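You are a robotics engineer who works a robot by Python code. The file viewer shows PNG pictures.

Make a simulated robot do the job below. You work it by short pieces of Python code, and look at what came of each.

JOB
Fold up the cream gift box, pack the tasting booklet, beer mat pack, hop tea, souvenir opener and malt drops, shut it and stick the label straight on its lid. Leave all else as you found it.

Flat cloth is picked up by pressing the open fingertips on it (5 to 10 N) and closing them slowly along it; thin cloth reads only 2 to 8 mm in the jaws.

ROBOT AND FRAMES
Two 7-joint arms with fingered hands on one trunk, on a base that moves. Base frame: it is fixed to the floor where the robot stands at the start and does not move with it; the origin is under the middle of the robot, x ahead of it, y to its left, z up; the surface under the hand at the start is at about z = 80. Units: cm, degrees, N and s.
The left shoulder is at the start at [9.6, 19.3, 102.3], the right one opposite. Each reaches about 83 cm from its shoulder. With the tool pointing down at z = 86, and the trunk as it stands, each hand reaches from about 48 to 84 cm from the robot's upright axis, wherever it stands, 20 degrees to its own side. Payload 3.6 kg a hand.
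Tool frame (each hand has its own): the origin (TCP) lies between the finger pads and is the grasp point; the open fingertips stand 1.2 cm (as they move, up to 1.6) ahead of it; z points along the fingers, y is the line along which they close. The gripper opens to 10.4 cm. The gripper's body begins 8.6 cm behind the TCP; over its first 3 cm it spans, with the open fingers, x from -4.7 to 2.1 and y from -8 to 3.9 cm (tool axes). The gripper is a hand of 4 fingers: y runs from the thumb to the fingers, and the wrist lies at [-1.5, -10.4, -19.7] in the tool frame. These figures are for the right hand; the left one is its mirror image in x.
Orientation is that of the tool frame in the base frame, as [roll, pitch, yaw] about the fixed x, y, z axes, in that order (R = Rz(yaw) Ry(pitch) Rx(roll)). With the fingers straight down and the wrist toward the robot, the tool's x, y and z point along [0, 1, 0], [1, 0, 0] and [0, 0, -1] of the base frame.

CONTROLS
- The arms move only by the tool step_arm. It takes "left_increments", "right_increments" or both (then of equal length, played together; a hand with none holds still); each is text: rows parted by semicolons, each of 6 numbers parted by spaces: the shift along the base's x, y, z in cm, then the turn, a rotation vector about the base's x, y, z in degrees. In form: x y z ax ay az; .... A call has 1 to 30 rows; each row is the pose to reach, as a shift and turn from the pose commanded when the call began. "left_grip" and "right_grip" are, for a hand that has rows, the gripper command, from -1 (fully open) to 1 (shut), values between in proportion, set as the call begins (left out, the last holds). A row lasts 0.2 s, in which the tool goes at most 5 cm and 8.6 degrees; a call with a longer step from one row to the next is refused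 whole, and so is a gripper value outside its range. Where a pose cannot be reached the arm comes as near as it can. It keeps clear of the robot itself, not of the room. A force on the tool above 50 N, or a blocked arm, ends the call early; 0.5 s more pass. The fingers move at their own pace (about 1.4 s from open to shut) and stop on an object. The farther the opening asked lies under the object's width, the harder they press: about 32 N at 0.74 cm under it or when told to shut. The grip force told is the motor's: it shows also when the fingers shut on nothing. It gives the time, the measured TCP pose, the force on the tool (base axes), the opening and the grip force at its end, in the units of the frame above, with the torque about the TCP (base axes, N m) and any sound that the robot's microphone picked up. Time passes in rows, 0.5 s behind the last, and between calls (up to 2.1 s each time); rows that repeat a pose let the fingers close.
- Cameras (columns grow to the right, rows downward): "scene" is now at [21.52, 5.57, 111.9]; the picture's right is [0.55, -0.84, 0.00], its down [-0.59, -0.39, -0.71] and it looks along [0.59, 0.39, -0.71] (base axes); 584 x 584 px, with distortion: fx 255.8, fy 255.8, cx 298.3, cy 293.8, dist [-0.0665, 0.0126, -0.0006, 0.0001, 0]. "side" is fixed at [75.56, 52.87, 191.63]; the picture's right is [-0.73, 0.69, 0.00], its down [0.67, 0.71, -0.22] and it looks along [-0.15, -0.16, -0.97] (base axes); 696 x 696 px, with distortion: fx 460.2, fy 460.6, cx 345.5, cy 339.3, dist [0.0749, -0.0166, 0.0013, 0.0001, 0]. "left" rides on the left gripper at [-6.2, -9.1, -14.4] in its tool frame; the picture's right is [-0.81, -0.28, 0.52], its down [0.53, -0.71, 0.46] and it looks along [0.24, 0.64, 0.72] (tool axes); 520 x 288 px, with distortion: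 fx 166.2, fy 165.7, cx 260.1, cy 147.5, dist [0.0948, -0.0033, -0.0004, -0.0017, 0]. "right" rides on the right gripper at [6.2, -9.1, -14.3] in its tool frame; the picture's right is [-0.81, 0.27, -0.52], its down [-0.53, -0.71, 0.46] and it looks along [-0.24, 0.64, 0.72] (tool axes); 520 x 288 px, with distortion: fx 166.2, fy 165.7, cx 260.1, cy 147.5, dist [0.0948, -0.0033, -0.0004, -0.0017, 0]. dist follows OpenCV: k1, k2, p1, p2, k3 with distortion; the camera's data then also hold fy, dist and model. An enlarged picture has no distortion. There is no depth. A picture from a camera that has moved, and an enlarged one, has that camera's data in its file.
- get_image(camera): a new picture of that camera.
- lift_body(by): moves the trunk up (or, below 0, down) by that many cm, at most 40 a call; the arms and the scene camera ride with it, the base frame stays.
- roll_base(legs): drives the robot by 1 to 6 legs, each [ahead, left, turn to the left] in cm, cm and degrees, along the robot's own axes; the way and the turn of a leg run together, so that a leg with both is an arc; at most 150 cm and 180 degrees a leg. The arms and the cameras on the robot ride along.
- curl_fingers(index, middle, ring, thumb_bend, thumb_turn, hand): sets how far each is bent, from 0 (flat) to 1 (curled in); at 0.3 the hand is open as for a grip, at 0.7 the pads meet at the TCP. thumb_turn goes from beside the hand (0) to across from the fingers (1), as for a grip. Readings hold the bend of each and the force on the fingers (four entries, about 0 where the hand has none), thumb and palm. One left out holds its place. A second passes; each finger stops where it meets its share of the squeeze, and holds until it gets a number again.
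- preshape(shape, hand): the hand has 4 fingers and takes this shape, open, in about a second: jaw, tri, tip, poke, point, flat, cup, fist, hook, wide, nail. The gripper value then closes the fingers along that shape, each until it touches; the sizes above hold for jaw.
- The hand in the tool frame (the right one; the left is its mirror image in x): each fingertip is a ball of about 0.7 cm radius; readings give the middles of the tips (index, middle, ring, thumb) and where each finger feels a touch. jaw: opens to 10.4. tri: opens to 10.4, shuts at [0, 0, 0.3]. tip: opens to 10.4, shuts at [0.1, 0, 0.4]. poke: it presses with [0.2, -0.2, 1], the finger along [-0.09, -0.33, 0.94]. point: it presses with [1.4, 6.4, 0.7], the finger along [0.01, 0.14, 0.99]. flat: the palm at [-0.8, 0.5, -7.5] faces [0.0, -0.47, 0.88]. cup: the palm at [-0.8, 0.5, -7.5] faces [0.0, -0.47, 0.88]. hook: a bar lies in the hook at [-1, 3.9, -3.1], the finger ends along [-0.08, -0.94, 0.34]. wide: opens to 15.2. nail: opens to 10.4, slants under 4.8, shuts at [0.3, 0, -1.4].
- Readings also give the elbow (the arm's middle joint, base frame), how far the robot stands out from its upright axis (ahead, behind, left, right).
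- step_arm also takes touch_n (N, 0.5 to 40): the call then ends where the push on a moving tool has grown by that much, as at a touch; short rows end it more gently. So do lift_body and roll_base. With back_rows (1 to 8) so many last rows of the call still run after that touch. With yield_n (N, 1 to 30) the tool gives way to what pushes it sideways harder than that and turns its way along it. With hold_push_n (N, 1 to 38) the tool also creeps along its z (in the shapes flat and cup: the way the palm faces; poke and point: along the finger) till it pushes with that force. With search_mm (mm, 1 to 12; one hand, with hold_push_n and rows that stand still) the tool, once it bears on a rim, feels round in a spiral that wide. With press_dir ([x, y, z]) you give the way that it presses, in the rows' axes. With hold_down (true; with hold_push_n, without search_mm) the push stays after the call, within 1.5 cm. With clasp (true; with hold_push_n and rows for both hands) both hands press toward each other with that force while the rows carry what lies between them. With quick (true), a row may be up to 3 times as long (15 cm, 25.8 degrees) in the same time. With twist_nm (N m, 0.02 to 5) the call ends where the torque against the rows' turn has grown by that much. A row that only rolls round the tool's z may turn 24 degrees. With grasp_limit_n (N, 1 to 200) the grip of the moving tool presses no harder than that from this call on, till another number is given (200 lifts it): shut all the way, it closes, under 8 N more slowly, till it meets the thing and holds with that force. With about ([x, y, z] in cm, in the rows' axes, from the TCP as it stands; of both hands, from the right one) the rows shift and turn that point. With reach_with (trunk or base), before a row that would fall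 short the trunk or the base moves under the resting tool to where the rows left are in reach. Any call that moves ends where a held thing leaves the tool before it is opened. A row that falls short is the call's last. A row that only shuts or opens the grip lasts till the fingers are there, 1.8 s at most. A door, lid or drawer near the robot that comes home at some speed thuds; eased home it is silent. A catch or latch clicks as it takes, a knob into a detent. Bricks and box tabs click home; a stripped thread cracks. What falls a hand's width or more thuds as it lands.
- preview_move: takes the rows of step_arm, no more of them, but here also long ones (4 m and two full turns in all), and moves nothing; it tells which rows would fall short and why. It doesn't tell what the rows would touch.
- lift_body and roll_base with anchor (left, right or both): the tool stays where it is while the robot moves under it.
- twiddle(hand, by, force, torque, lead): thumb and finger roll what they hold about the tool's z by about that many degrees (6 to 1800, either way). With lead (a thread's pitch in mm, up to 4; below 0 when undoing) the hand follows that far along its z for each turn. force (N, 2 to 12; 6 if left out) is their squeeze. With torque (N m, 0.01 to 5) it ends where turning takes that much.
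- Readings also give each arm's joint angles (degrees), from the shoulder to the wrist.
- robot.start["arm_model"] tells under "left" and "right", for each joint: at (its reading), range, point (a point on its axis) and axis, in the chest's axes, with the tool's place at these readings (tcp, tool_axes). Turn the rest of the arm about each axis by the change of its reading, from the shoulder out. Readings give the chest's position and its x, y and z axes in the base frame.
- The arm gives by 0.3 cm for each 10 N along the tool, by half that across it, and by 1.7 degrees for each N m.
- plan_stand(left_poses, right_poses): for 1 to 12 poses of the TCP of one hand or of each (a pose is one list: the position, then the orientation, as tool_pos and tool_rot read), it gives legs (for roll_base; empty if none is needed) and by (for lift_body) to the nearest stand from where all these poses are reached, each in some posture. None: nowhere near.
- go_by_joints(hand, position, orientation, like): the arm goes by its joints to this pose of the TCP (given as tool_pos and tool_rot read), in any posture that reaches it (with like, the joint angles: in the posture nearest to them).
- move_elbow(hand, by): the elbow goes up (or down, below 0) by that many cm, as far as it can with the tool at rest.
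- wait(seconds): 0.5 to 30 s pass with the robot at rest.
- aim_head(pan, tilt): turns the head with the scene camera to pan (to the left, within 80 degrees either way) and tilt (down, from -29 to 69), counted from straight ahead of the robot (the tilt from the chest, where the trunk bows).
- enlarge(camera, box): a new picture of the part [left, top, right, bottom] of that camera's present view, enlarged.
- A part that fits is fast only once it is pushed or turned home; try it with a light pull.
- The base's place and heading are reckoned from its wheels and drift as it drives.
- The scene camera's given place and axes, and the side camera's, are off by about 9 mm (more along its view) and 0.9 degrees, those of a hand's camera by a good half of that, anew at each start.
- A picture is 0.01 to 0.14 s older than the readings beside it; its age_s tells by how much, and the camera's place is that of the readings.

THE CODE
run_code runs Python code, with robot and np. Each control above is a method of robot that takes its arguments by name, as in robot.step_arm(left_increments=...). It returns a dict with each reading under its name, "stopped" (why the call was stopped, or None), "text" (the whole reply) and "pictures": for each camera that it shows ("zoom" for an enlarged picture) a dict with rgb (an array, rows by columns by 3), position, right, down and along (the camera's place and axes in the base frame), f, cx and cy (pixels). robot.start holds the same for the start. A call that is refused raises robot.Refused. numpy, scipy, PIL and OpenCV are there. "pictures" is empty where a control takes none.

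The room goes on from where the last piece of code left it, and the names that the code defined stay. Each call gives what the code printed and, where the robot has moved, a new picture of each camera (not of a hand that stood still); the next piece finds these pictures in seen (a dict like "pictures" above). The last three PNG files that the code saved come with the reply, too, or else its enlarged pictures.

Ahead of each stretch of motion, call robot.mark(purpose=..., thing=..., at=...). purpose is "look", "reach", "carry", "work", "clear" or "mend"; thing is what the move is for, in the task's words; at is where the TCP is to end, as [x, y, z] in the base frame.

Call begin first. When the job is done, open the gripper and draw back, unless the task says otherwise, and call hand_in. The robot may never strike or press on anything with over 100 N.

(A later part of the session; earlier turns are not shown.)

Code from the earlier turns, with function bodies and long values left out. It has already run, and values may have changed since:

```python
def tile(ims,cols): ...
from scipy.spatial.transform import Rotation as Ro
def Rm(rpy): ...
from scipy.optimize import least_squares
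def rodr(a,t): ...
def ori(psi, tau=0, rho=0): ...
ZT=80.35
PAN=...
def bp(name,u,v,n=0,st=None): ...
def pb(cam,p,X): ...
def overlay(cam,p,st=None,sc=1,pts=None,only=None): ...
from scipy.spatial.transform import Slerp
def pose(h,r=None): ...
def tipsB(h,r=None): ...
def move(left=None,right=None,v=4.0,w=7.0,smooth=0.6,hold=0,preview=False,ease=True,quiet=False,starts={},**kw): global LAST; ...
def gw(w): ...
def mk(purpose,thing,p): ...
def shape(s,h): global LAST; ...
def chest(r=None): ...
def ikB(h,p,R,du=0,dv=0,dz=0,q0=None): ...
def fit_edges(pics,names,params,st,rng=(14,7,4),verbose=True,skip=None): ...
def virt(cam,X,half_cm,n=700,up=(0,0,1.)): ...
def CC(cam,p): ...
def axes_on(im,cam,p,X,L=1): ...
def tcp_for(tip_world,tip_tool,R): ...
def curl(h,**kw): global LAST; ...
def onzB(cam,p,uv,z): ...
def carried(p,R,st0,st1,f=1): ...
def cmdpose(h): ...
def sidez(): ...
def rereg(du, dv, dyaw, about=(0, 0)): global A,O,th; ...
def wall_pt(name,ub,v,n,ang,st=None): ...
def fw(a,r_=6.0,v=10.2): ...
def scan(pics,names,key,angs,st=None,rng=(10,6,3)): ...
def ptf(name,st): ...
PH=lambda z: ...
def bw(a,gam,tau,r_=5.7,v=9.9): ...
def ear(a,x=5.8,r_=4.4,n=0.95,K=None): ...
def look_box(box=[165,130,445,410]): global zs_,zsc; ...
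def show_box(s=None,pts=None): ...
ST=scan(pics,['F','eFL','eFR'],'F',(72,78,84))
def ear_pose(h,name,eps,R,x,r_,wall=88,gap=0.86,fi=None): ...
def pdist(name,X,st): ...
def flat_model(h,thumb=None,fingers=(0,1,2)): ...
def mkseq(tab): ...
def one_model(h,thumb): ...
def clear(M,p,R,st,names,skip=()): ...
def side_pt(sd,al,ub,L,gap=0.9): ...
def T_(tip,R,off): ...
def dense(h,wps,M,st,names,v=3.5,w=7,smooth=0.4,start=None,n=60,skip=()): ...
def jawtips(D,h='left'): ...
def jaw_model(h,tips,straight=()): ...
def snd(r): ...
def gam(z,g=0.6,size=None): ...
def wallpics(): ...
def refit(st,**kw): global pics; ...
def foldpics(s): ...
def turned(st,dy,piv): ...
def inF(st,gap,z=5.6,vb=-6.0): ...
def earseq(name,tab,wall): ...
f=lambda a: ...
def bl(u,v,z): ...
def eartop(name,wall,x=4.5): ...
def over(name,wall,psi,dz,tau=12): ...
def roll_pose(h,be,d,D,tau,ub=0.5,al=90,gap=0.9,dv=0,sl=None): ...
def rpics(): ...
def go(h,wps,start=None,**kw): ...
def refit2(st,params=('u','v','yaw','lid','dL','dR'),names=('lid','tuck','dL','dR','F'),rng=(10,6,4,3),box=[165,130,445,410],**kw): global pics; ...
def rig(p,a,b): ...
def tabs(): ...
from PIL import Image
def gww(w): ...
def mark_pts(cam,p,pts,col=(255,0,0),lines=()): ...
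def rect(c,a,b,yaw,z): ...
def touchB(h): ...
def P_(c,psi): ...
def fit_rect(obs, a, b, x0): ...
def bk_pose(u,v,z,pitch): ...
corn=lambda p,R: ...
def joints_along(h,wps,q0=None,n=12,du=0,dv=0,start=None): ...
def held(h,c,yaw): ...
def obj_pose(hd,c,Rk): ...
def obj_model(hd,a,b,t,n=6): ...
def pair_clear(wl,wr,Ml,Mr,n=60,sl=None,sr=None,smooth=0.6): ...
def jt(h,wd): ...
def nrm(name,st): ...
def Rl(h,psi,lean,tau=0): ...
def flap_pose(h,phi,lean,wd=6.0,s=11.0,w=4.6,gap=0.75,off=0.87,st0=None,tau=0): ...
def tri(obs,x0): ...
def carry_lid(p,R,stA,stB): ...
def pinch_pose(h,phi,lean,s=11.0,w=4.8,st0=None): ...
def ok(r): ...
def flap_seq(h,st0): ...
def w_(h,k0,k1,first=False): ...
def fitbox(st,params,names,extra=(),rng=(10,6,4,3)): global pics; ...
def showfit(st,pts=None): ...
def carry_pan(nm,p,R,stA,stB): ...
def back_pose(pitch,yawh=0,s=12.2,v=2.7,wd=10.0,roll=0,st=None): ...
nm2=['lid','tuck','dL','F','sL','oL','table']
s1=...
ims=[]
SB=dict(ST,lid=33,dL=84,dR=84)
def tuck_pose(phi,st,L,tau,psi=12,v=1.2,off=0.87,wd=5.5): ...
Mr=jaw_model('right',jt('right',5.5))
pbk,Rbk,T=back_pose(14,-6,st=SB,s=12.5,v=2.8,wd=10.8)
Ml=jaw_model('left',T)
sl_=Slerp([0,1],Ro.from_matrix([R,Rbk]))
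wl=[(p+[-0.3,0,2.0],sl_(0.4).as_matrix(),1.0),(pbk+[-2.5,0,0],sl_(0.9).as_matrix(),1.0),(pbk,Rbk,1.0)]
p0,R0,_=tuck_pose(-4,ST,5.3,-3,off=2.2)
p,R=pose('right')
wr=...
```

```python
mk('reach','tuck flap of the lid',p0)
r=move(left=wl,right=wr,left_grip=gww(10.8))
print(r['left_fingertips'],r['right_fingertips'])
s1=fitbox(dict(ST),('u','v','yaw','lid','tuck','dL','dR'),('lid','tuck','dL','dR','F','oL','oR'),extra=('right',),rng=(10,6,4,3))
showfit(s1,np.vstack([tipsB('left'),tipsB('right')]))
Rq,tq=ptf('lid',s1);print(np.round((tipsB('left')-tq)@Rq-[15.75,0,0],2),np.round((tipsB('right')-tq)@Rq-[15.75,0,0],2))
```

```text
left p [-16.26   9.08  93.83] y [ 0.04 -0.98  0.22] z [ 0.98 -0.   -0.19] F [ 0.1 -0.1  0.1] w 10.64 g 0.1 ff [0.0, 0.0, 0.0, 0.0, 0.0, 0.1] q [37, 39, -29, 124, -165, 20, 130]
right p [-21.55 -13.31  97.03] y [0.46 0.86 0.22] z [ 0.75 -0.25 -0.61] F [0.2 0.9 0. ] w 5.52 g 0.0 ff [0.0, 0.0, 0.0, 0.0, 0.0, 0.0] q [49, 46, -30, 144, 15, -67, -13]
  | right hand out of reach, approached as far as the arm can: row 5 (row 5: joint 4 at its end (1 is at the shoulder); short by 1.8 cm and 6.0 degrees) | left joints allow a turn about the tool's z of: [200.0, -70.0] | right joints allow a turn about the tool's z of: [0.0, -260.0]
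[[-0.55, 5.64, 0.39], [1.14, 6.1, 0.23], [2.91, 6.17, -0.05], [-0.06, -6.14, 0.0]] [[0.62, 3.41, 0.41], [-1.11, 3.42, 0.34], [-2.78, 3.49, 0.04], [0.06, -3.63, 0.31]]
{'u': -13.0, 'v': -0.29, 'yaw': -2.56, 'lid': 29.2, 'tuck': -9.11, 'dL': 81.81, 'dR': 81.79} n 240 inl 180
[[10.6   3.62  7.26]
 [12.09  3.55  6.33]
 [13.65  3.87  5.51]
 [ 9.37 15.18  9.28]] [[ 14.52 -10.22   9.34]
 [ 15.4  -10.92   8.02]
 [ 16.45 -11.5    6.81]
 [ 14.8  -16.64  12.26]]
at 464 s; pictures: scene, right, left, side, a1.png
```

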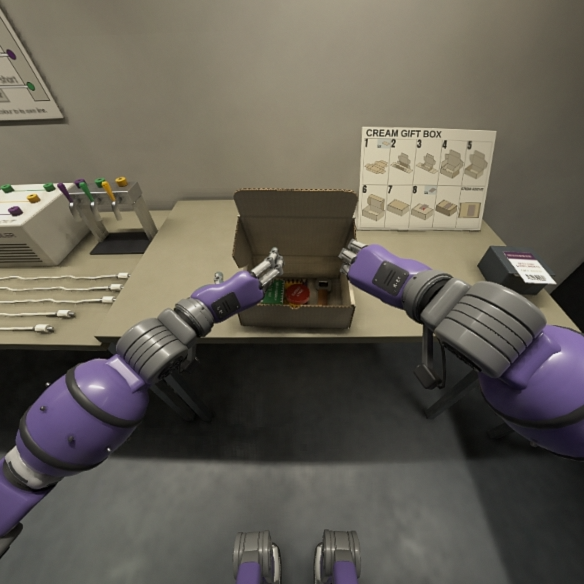

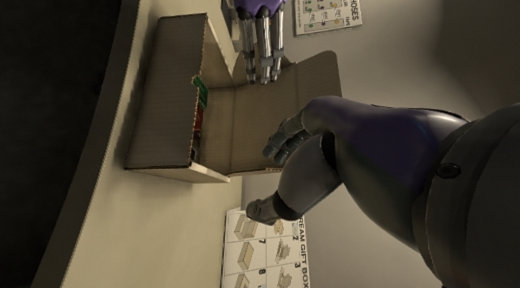

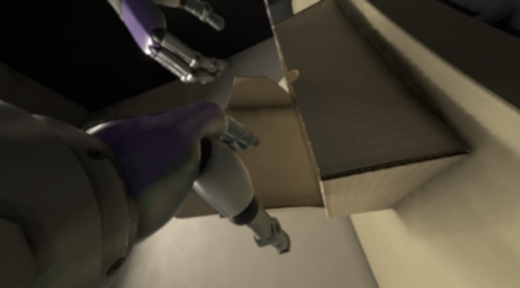

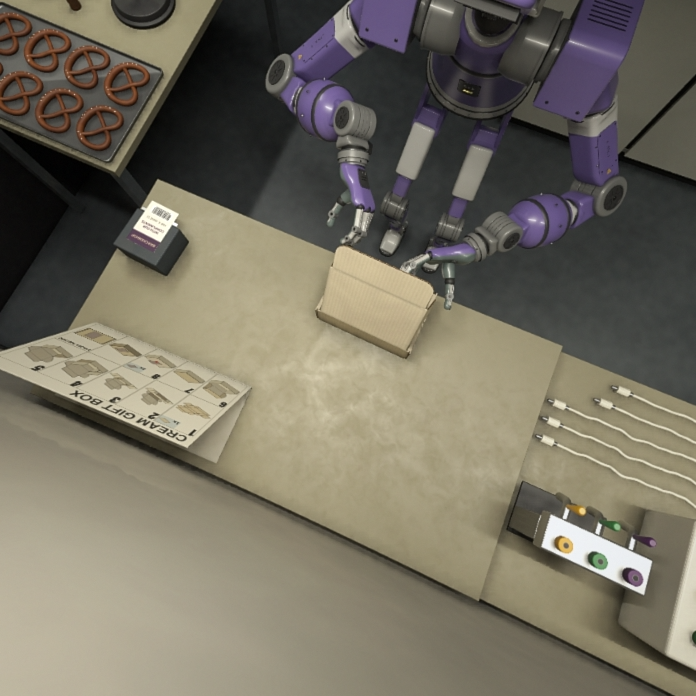

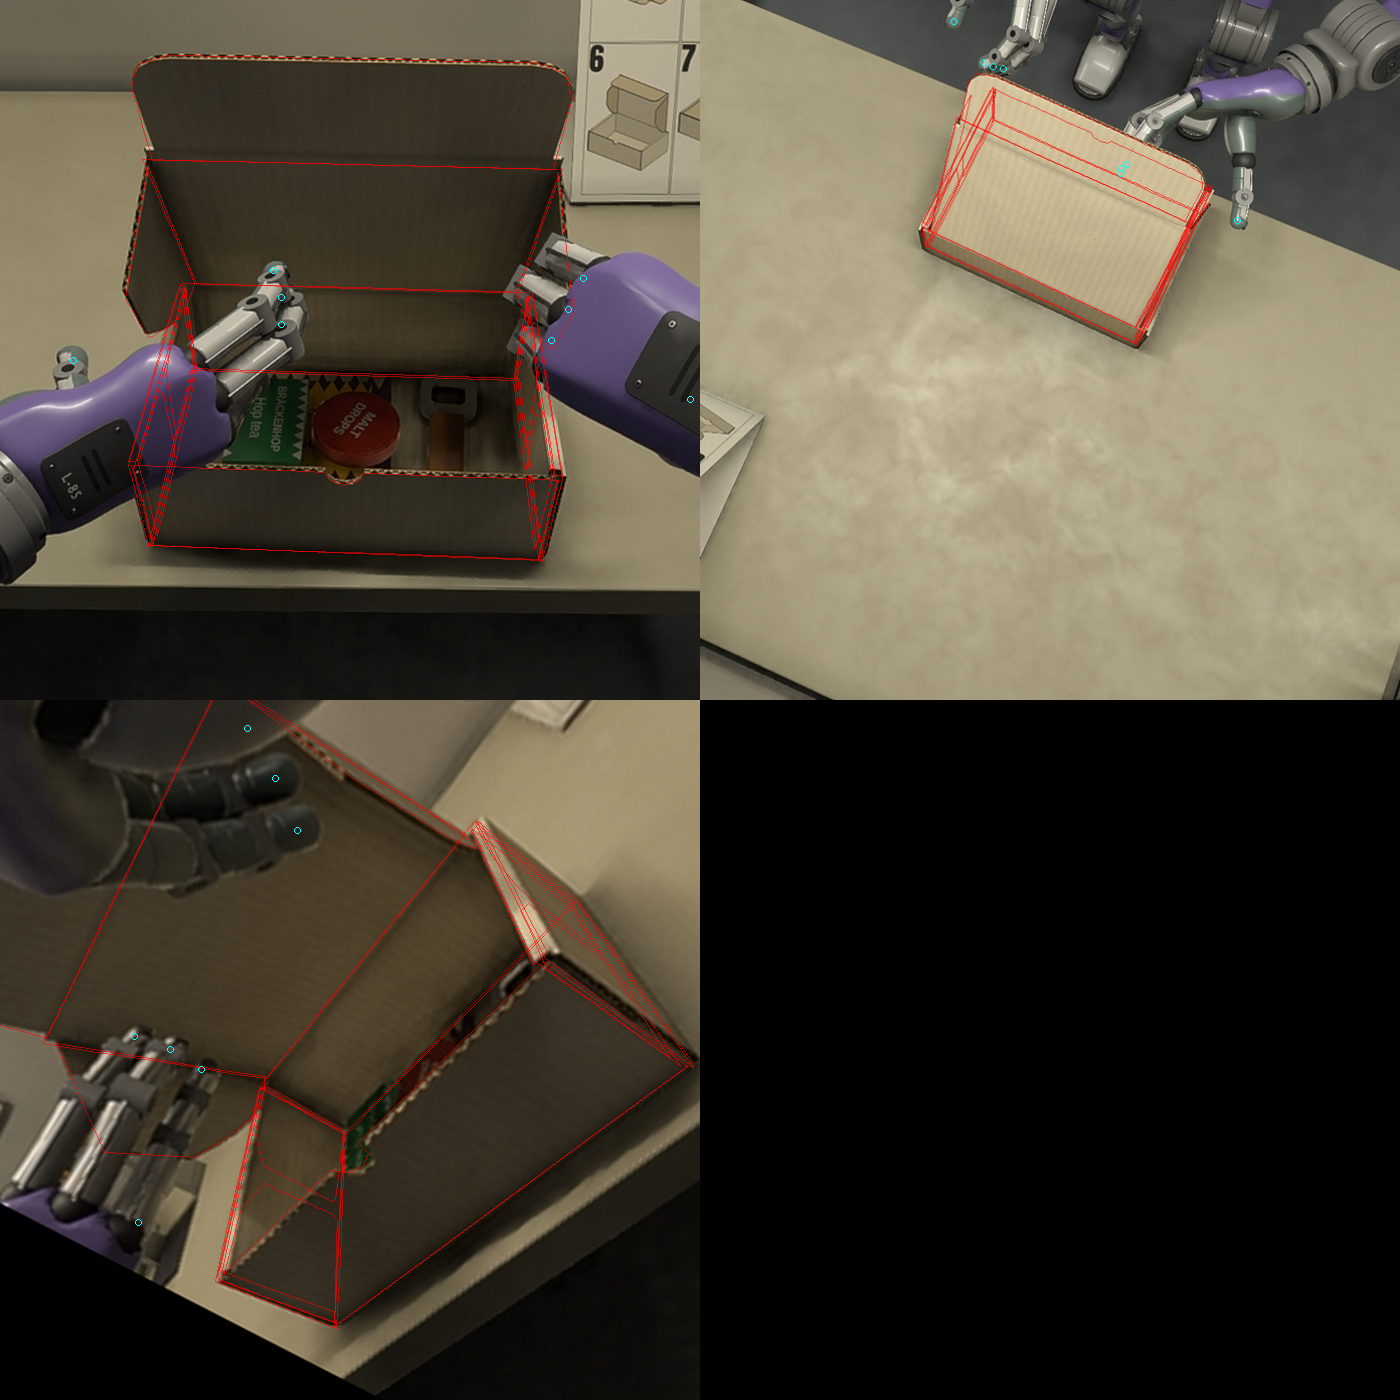

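```python
p,R=pose('right')
Rr1=Rm([0,-28,0])@ori(78)
wr=[((-20.3,-18.5,97.8),Rr1,2.5),((-13.5,-21,104),ori(55,4)),(p0+[0.3,-11,1.2],ori(22,0)),(p0,R0,3)]
dense('right',wr,Mr,ST,['lid','tuck','dR','F','sR'],n=80);joints_along('right',wr,n=10)
wl=[(pbk+[-2.5,0,0],sl_(0.9).as_matrix(),1.0),(pbk,Rbk,1.0)]
joints_along('left',wl,n=6)
pv=move(left=wl,right=wr,preview=True)
```

```text
{'lid': (4.1, 'c1', 0.39), 'tuck': (1.2, 'thumb', 0.99), 'dR': (2.0, 't1', 0.08), 'F': (8.3, 't0', 0.0), 'sR': (8.0, 't0', 0.03)}
[-21.6 -13.3  97. ] [50, 47, -31, 144, 14, -67, -12] 0.09 0
[-21.  -15.6  97.4] [58, 59, -29, 137, 46, -58, -19] 0.0 7
[-20.4 -17.8  97.7] [69, 64, -32, 125, 76, -58, -37] 0.0 19
[-18.4 -19.2  99.5] [80, 60, -37, 113, 87, -66, -36] 0.0 31
[-15.7 -20.2 102. ] [94, 57, -45, 101, 91, -73, -28] 0.0 42
[-12.9 -19.8 104.4] [106, 52, -55, 90, 94, -75, -18] 0.0 40
[-10.2 -15.2 106.6] [115, 45, -64, 89, 84, -74, 4] 0.0 41
[ -7.6 -10.3 108.7] [123, 35, -72, 83, 76, -76, 24] 0.0 39
[ -7.2  -4.6 108.7] [127, 25, -77, 79, 72, -79, 38] 0.0 36
[ -7.3   1.4 108. ] [130, 15, -82, 73, 71, -81, 49] 0.0 34
[-16.3   9.1  93.8] [27, 10, -6, 124, -129, 40, 73] 0.0 20
[-15.    8.9  94.5] [29, 13, -7, 120, -119, 34, 60] 0.0 24
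[-13.8   8.7  95.1] [32, 20, -12, 116, -107, 26, 47] 0.0 28
[-12.5   8.6  95.7] [37, 26, -18, 110, -86, 20, 25] 0.0 34
[-11.2   8.5  95.9] [39, 24, -17, 106, -76, 23, 12] 0.0 38
[-9.8  8.5 95.9] [41, 22, -17, 101, -71, 26, 4] 0.0 43
20 rows: every row is in reach
left fingertips at the last pose, as now bent (base frame): [[47.6, 39.1, 95.3], [47.3, 38.5, 96.9], [46.5, 38.3, 98.4], [44.1, 50.4, 95.8]]
right fingertips at the last pose, as now bent (base frame): [[53.5, 41.2, 107.6], [54.4, 39.8, 107.6], [55.4, 38.4, 107.9], [47.9, 37.0, 108.0]]
at 464 s; pictures: scene, side
```

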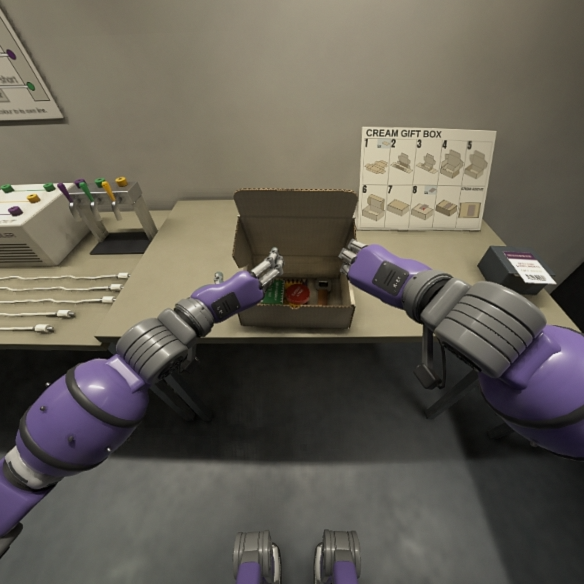

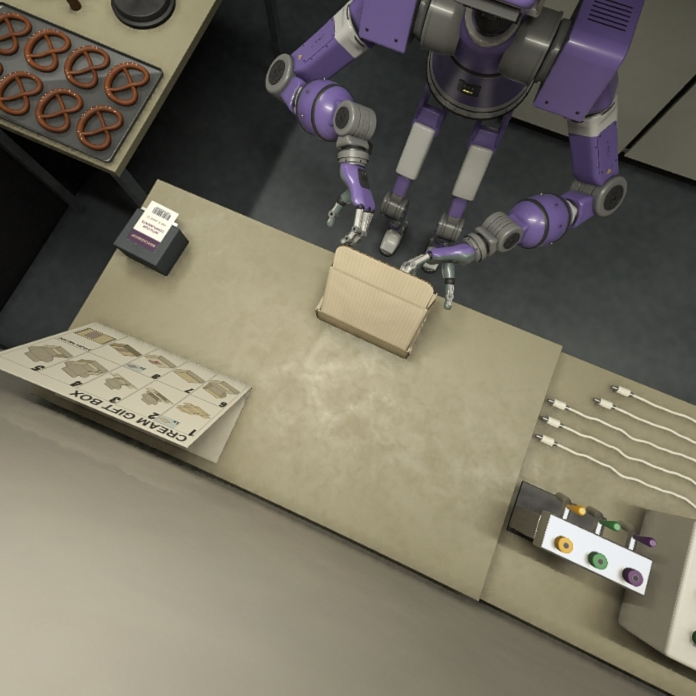

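```python
r=move(left=wl,right=wr)
s1=fitbox(dict(ST),('u','v','yaw','lid','tuck','dL','dR'),('lid','tuck','dL','dR','F','oL','oR'),extra=('left',),rng=(10,6,4,3))
showfit(s1,np.vstack([tipsB('left'),tipsB('right')]))
Rq,tq=ptf('lid',s1);print(np.round((tipsB('left')-tq)@Rq-[15.75,0,0],2),np.round((tipsB('right')-tq)@Rq-[15.75,0,0],2))
```

```text
left p [-9.65  8.39 95.94] y [-0.16 -0.99 -0.01] z [ 0.96 -0.15  0.25] F [ 0.4 -0.6 -0.7] w 10.64 g 0.1 ff [0.0, 0.0, 0.0, 0.0, 0.1, 0.0] q [61, 46, -54, 101, -138, -15, 92]
right p [ -6.96   1.25 108.19] y [ 0.99  0.15 -0.05] z [-0.05 -0.01 -1.  ] F [ 0.2  0.1 -0.5] w 5.52 g 0.1 ff [0.0, 0.0, 0.0, 0.1, 0.1, 0.0] q [114, 8, -54, 72, 47, -96, 40]
  | left joints allow a turn about the tool's z of: [60.0, -150.0] | right joints allow a turn about the tool's z of: [70.0, -70.0]
{'u': -12.86, 'v': -0.22, 'yaw': -2.87, 'lid': 27.33, 'tuck': -2.61, 'dL': 80.88, 'dR': 81.28} n 244 inl 167
[[ 8.89  3.18  2.21]
 [10.69  2.69  1.96]
 [12.48  2.69  1.93]
 [ 9.07 14.86  1.19]] [[17.45  3.06 -8.71]
 [17.36  1.37 -9.07]
 [17.45 -0.25 -9.57]
 [20.62  1.08 -2.71]]
at 469 s; pictures: scene, right, left, side, a1.png
```

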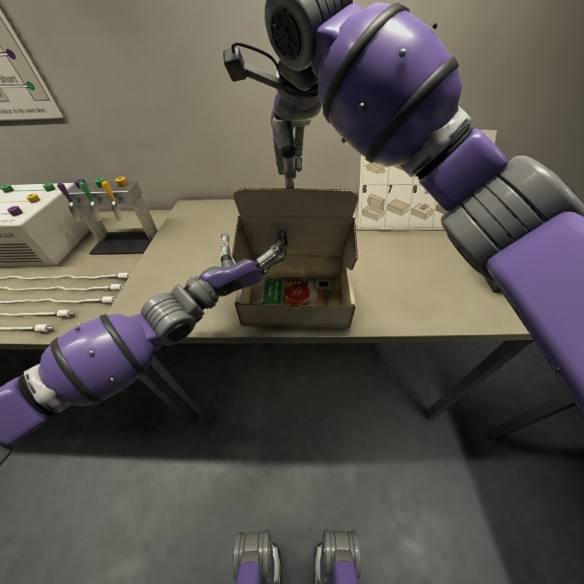

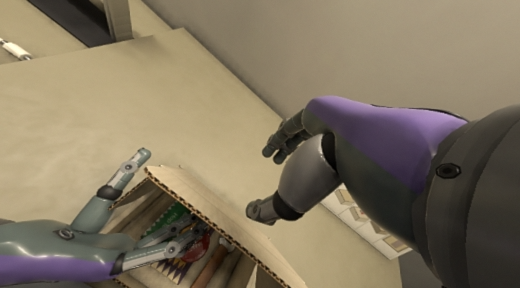

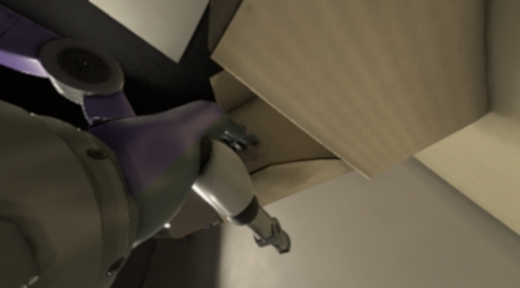

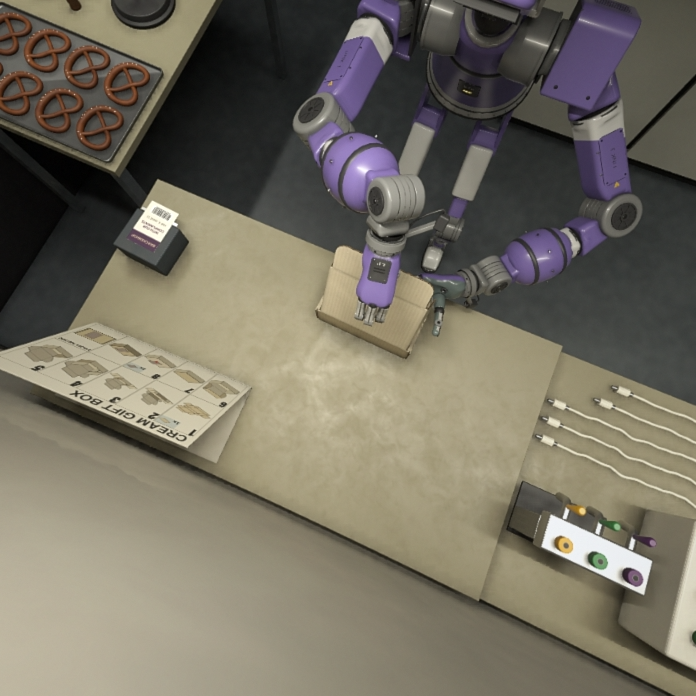

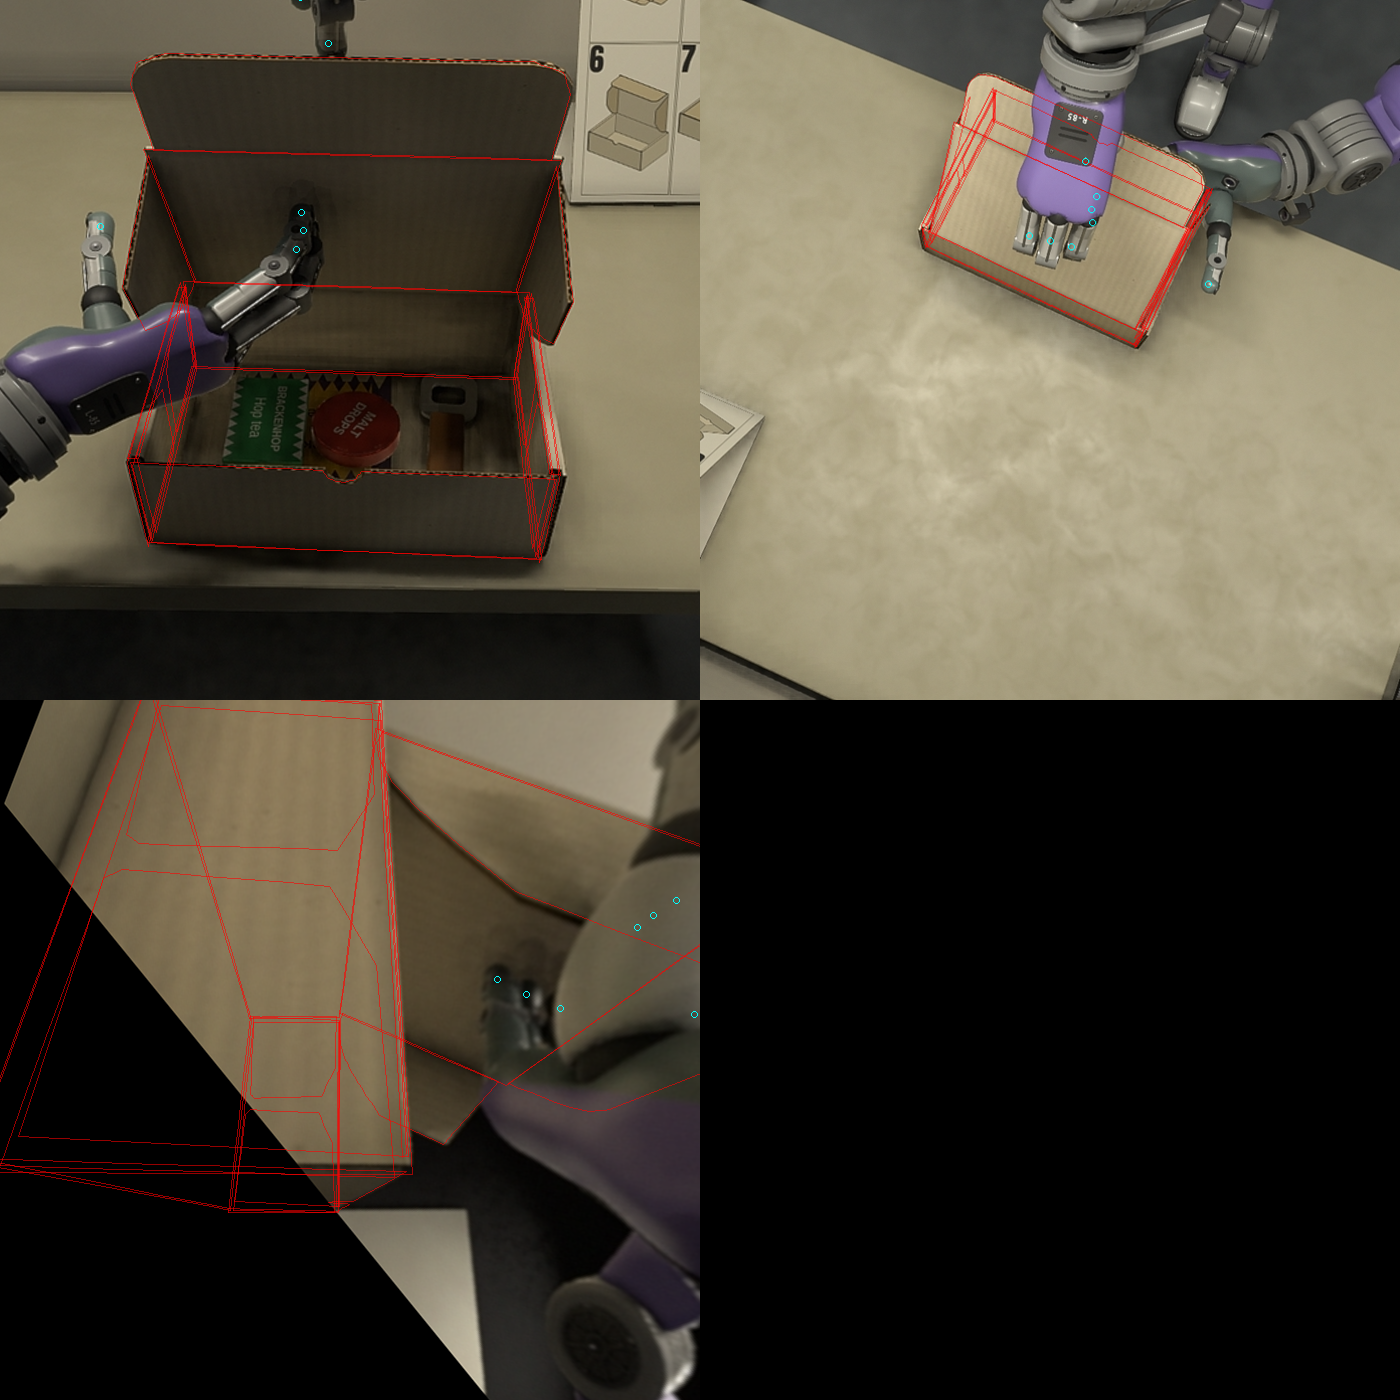

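```python
ST.update(u=-12.92,v=-0.24,yaw=-2.9,lid=27.4,tuck=-3,dL=81,dR=81)
SB=dict(ST,lid=32.7,dL=84,dR=84)
TK=[tuck_pose(-3,ST,5.3,-3,v=1.7)]+[tuck_pose(phi,SB,L,tau,v=1.8) for phi,L,tau in ((2,5.3,-3),(20,5.3,0),(40,5.25,6),(60,5.15,13),(80,5.0,20))]
wr=[(x[0],x[1],0.9) for x in TK]
pv=move(right=wr,w=5,smooth=0.3,preview=True)
mk('work','tuck flap of the lid',TK[-1][0])
r=move(right=wr,w=5,smooth=0.3,touch_n=10)
touchB('left');touchB('right')
s1=fitbox(dict(SB,tuck=78),('u','v','yaw','lid','tuck','dL','dR'),('lid','tuck','dL','dR','F','oL','oR'),extra=('left','right'),rng=(12,8,5,3))
showfit(s1,np.vstack([tipsB('left'),tipsB('right')]))
```

```text
13 rows: every row is in reach
right fingertips at the last pose, as now bent (base frame): [[46.6, 39.4, 102.9], [47.5, 37.9, 102.9], [48.4, 36.5, 103.2], [41.3, 35.3, 100.6]]
left p [-9.65  8.44 95.8 ] y [-0.16 -0.99 -0.01] z [ 0.96 -0.16  0.24] F [ 1.1  0.1 -4. ] w 10.57 g 0.0 ff [0.0, 0.0, 3.8, 0.0, 0.1, 0.1] q [61, 46, -54, 101, -138, -15, 91]
right p [-14.11   2.28 102.4 ] y [0.93 0.15 0.33] z [ 0.33  0.06 -0.94] F [-0.9  0.   2.6] w 5.51 g 0.2 ff [0.1, 0.0, 0.0, 0.0, 2.8, 0.0] q [104, 23, -69, 114, 28, -90, 67]
  | left_touch: [-, -, [3.19, 6.31, 0.62], -] | right_touch: [-, -, -, [0.46, -4.1, 1.11]] | right joints allow a turn about the tool's z of: [110.0, -220.0]
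2 [-10.82   2.19  98.95] from tip centre [ 0.56 -0.49  0.56]
3 [-17.64   2.18  99.99] from tip centre [-0.19  0.55 -0.89]
{'u': -13.24, 'v': -0.16, 'yaw': -0.94, 'lid': 32.9, 'tuck': 85.59, 'dL': 84.57, 'dR': 88.91} n 139 inl 106
at 473 s; pictures: scene, right, side, a1.png
```

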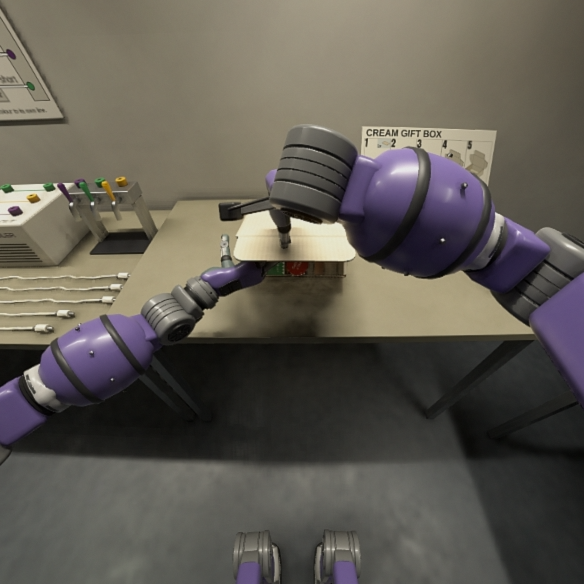

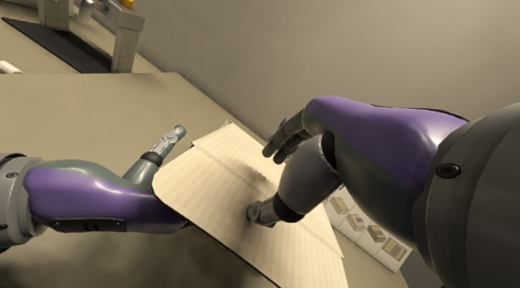

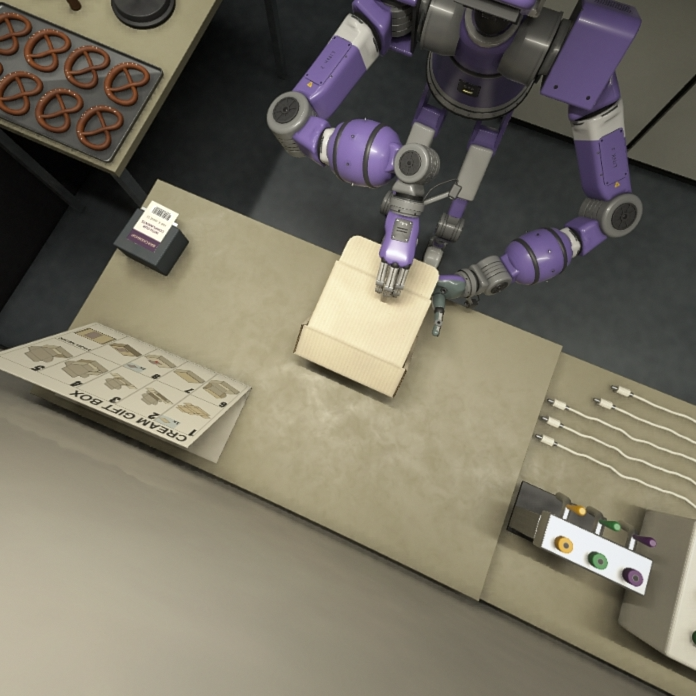

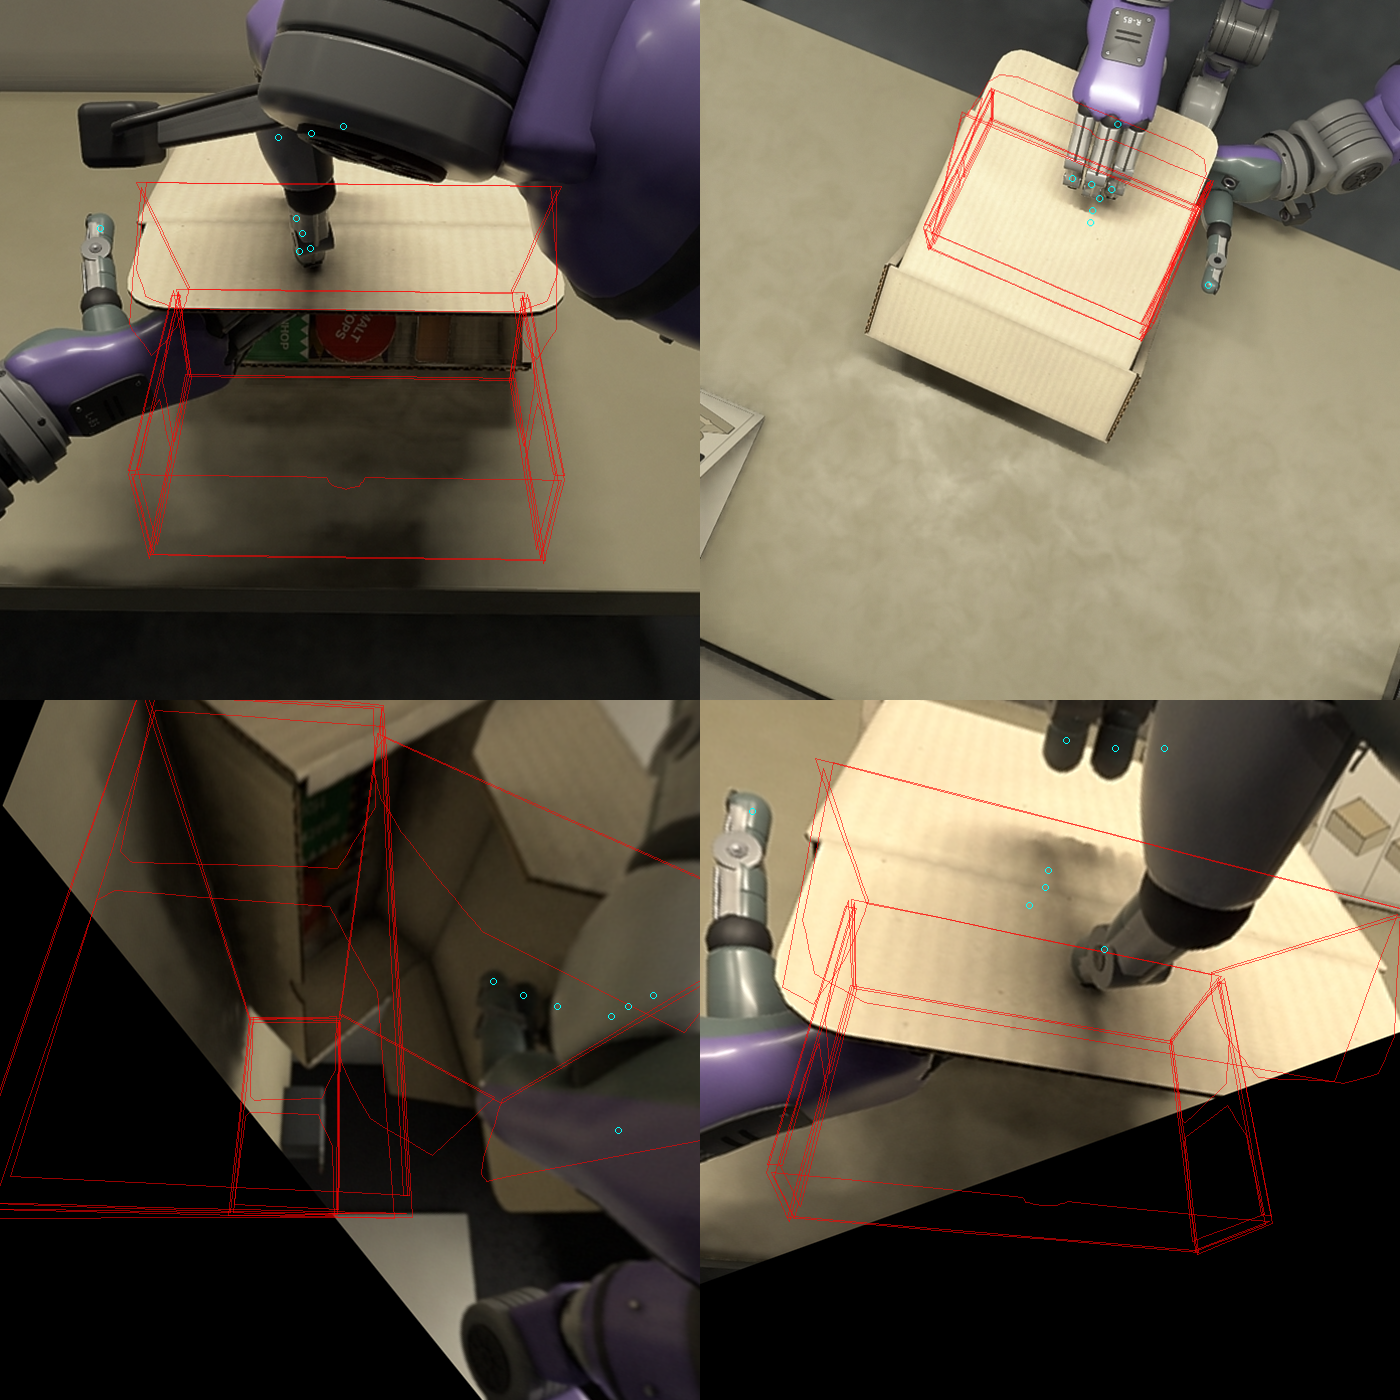

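```python
_ptf0=ptf
def ptf(name,st):
    par,hp,od,_=PAN[name]
    if par is None:
        R=Rm([0,0,st['yaw']]);t=np.array([st['u'],st['v'],ZT-0.1+st.get('dz',0)])
        if st.get('tip',0):
            pv=t+R@[-8.0,0,-0.15];R2=R@Rm([0,-st['tip'],0]);t=pv+R2@[8.0,0,0.15];R=R2
        return R,t
    R,t=ptf(par,st); ax=np.cross([od[0],od[1],0],[0,0,1.]); Ri=rodr(ax,np.radians(st.get(name,0))); h=np.array([hp[0],hp[1],0.])
    return R@Ri,t+R@(h-Ri@h)
zs=sidez();vs=virt('scene',[-6,0,90],21);vl=virt('left',[-3,0,88],17);vr=virt('right',[-10,0,95],17,up=(1.,0,0))
Image.fromarray(zs['rgb']).save('a1.png');gam(vs).save('a2.png');gam(vl).save('a3.png')
```

```text
at 473 s; pictures: a1.png, a2.png, a3.png
```

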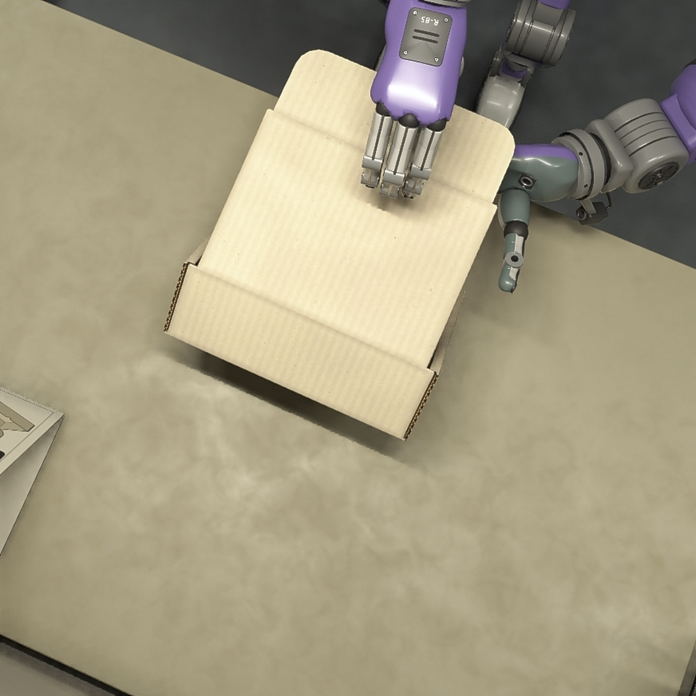

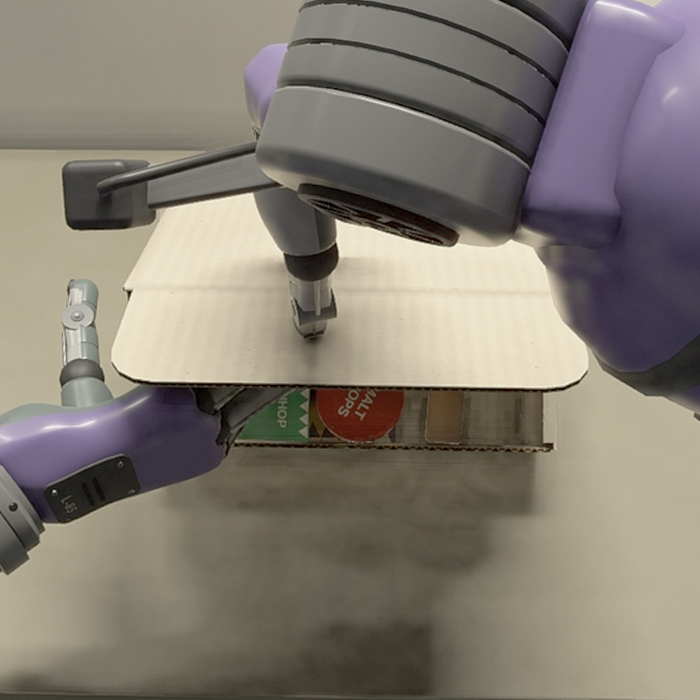

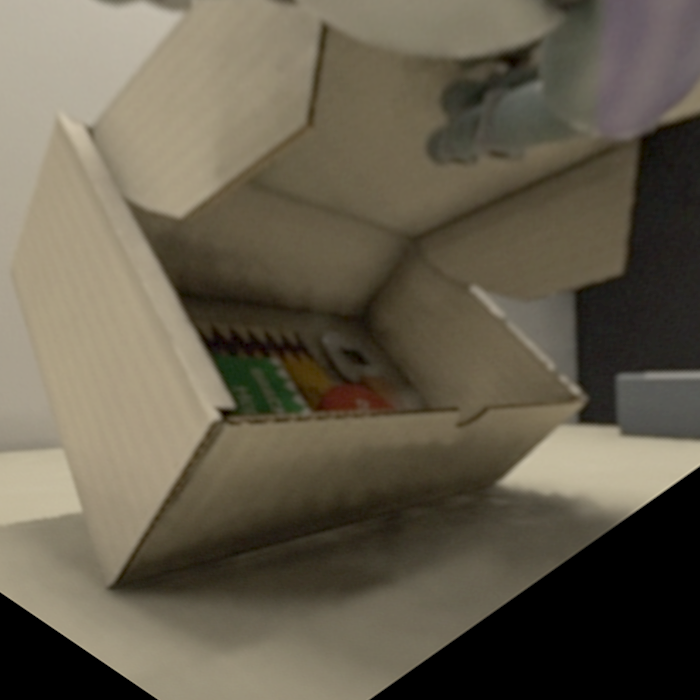

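```python
obs=[('side',zs,'K',(7.85,-12.1),(165,331)),('side',zs,'K',(7.85,12.1),(406,439)),('side',zs,'K',(15.75,-12.1),(187,264)),('side',zs,'K',(15.75,12.1),(437,371)),
('side',zs,'lid',(31.2,-11),(268,110)),('side',zs,'lid',(31.2,11),(497,205)),
('left',vl,'base',(-8,12.2),(111,586)),('left',vl,'base',(-8,-12.2),(495,486)),('left',vl,'F',(-15.66,12.1),(217,420)),('left',vl,'F',(-15.66,-12.1),(586,402)),('left',vl,'K',(15.75,12.2),(60,115)),('left',vl,'base',(8,12.2),(12,268)),
('left',vl,'dL',(28.04,17.82),(311,126)),('left',vl,'dL',(22.47,17.82),(183,218)),('left',vl,'dR',(28.04,-17.82),(625,273)),('left',vl,'dR',(22.47,-17.82),(527,298)),
('scene',vs,'tuck',(38.3,8.4),(142,383)),('scene',vs,'tuck',(38.3,-8.4),(555,390)),('scene',vs,'lid',(31.2,11),(123,289))]
ks=['u','v','yaw','tip','lid','tuck','dL','dR']
def res(x):
    s=dict(ST,**dict(zip(ks,x)));return np.concatenate([pb(c,p,bp(n,q[0],q[1],0,s))[0]-uv for c,p,n,q,uv in obs])
so=least_squares(res,[5,0,0,45,40,10,88,88],loss='soft_l1',f_scale=4);S2=dict(ST,**dict(zip(ks,so.x)));print({k:round(float(S2[k]),2) for k in ks},np.round(so.fun))
tile([overlay(c,p,S2).resize((700,700)) for c,p in (('side',zs),('scene',vs),('left',vl),('right',vr))],2).save('a1.png')
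Rq,tq=ptf('lid',S2);print(np.round((tipsB('left')-tq)@Rq-[15.75,0,0],2));Rq,tq=ptf('tuck',S2);print(np.round((tipsB('right')-tq)@Rq-[31.15,0,0],2))
print('pivot',bp('base',-8,0,0,S2),'hinge',bp('lid',15.75,0,0,S2),'crease',bp('lid',31.15,0,0,S2))
```

```text
{'u': 4.02, 'v': -0.4, 'yaw': -1.04, 'tip': 46.32, 'lid': 38.38, 'tuck': 6.64, 'dL': 89.71, 'dR': 76.6} [ -0.  -1.   0.  -2.  -3.  -2.   1.   2.  -1.  -1.  -1.   1.  -3.  -2.
   2.  -4.   2.  -6.   1.  -5.   0. -13.  -1.  -4.  -3.   3.   3.  -7.
  -3.  -3.   1.  -2.   7.   0. -10.  -1.  -1.   1.]
[[11.13  2.83  3.88]
 [11.94  2.54  2.29]
 [12.88  2.8   0.89]
 [10.04 14.66  3.07]]
[[-2.73  3.56 -3.59]
 [-3.02  1.85 -3.66]
 [-3.28  0.2  -3.97]
 [ 3.72  1.64 -1.14]]
pivot [-4.08603128 -0.24920411 80.20359307] hinge [ 1.43934449 -0.34959057 97.41402999] crease [-1.37967470e+01 -7.27773122e-02  9.96377408e+01]
at 473 s; pictures: a1.png
```

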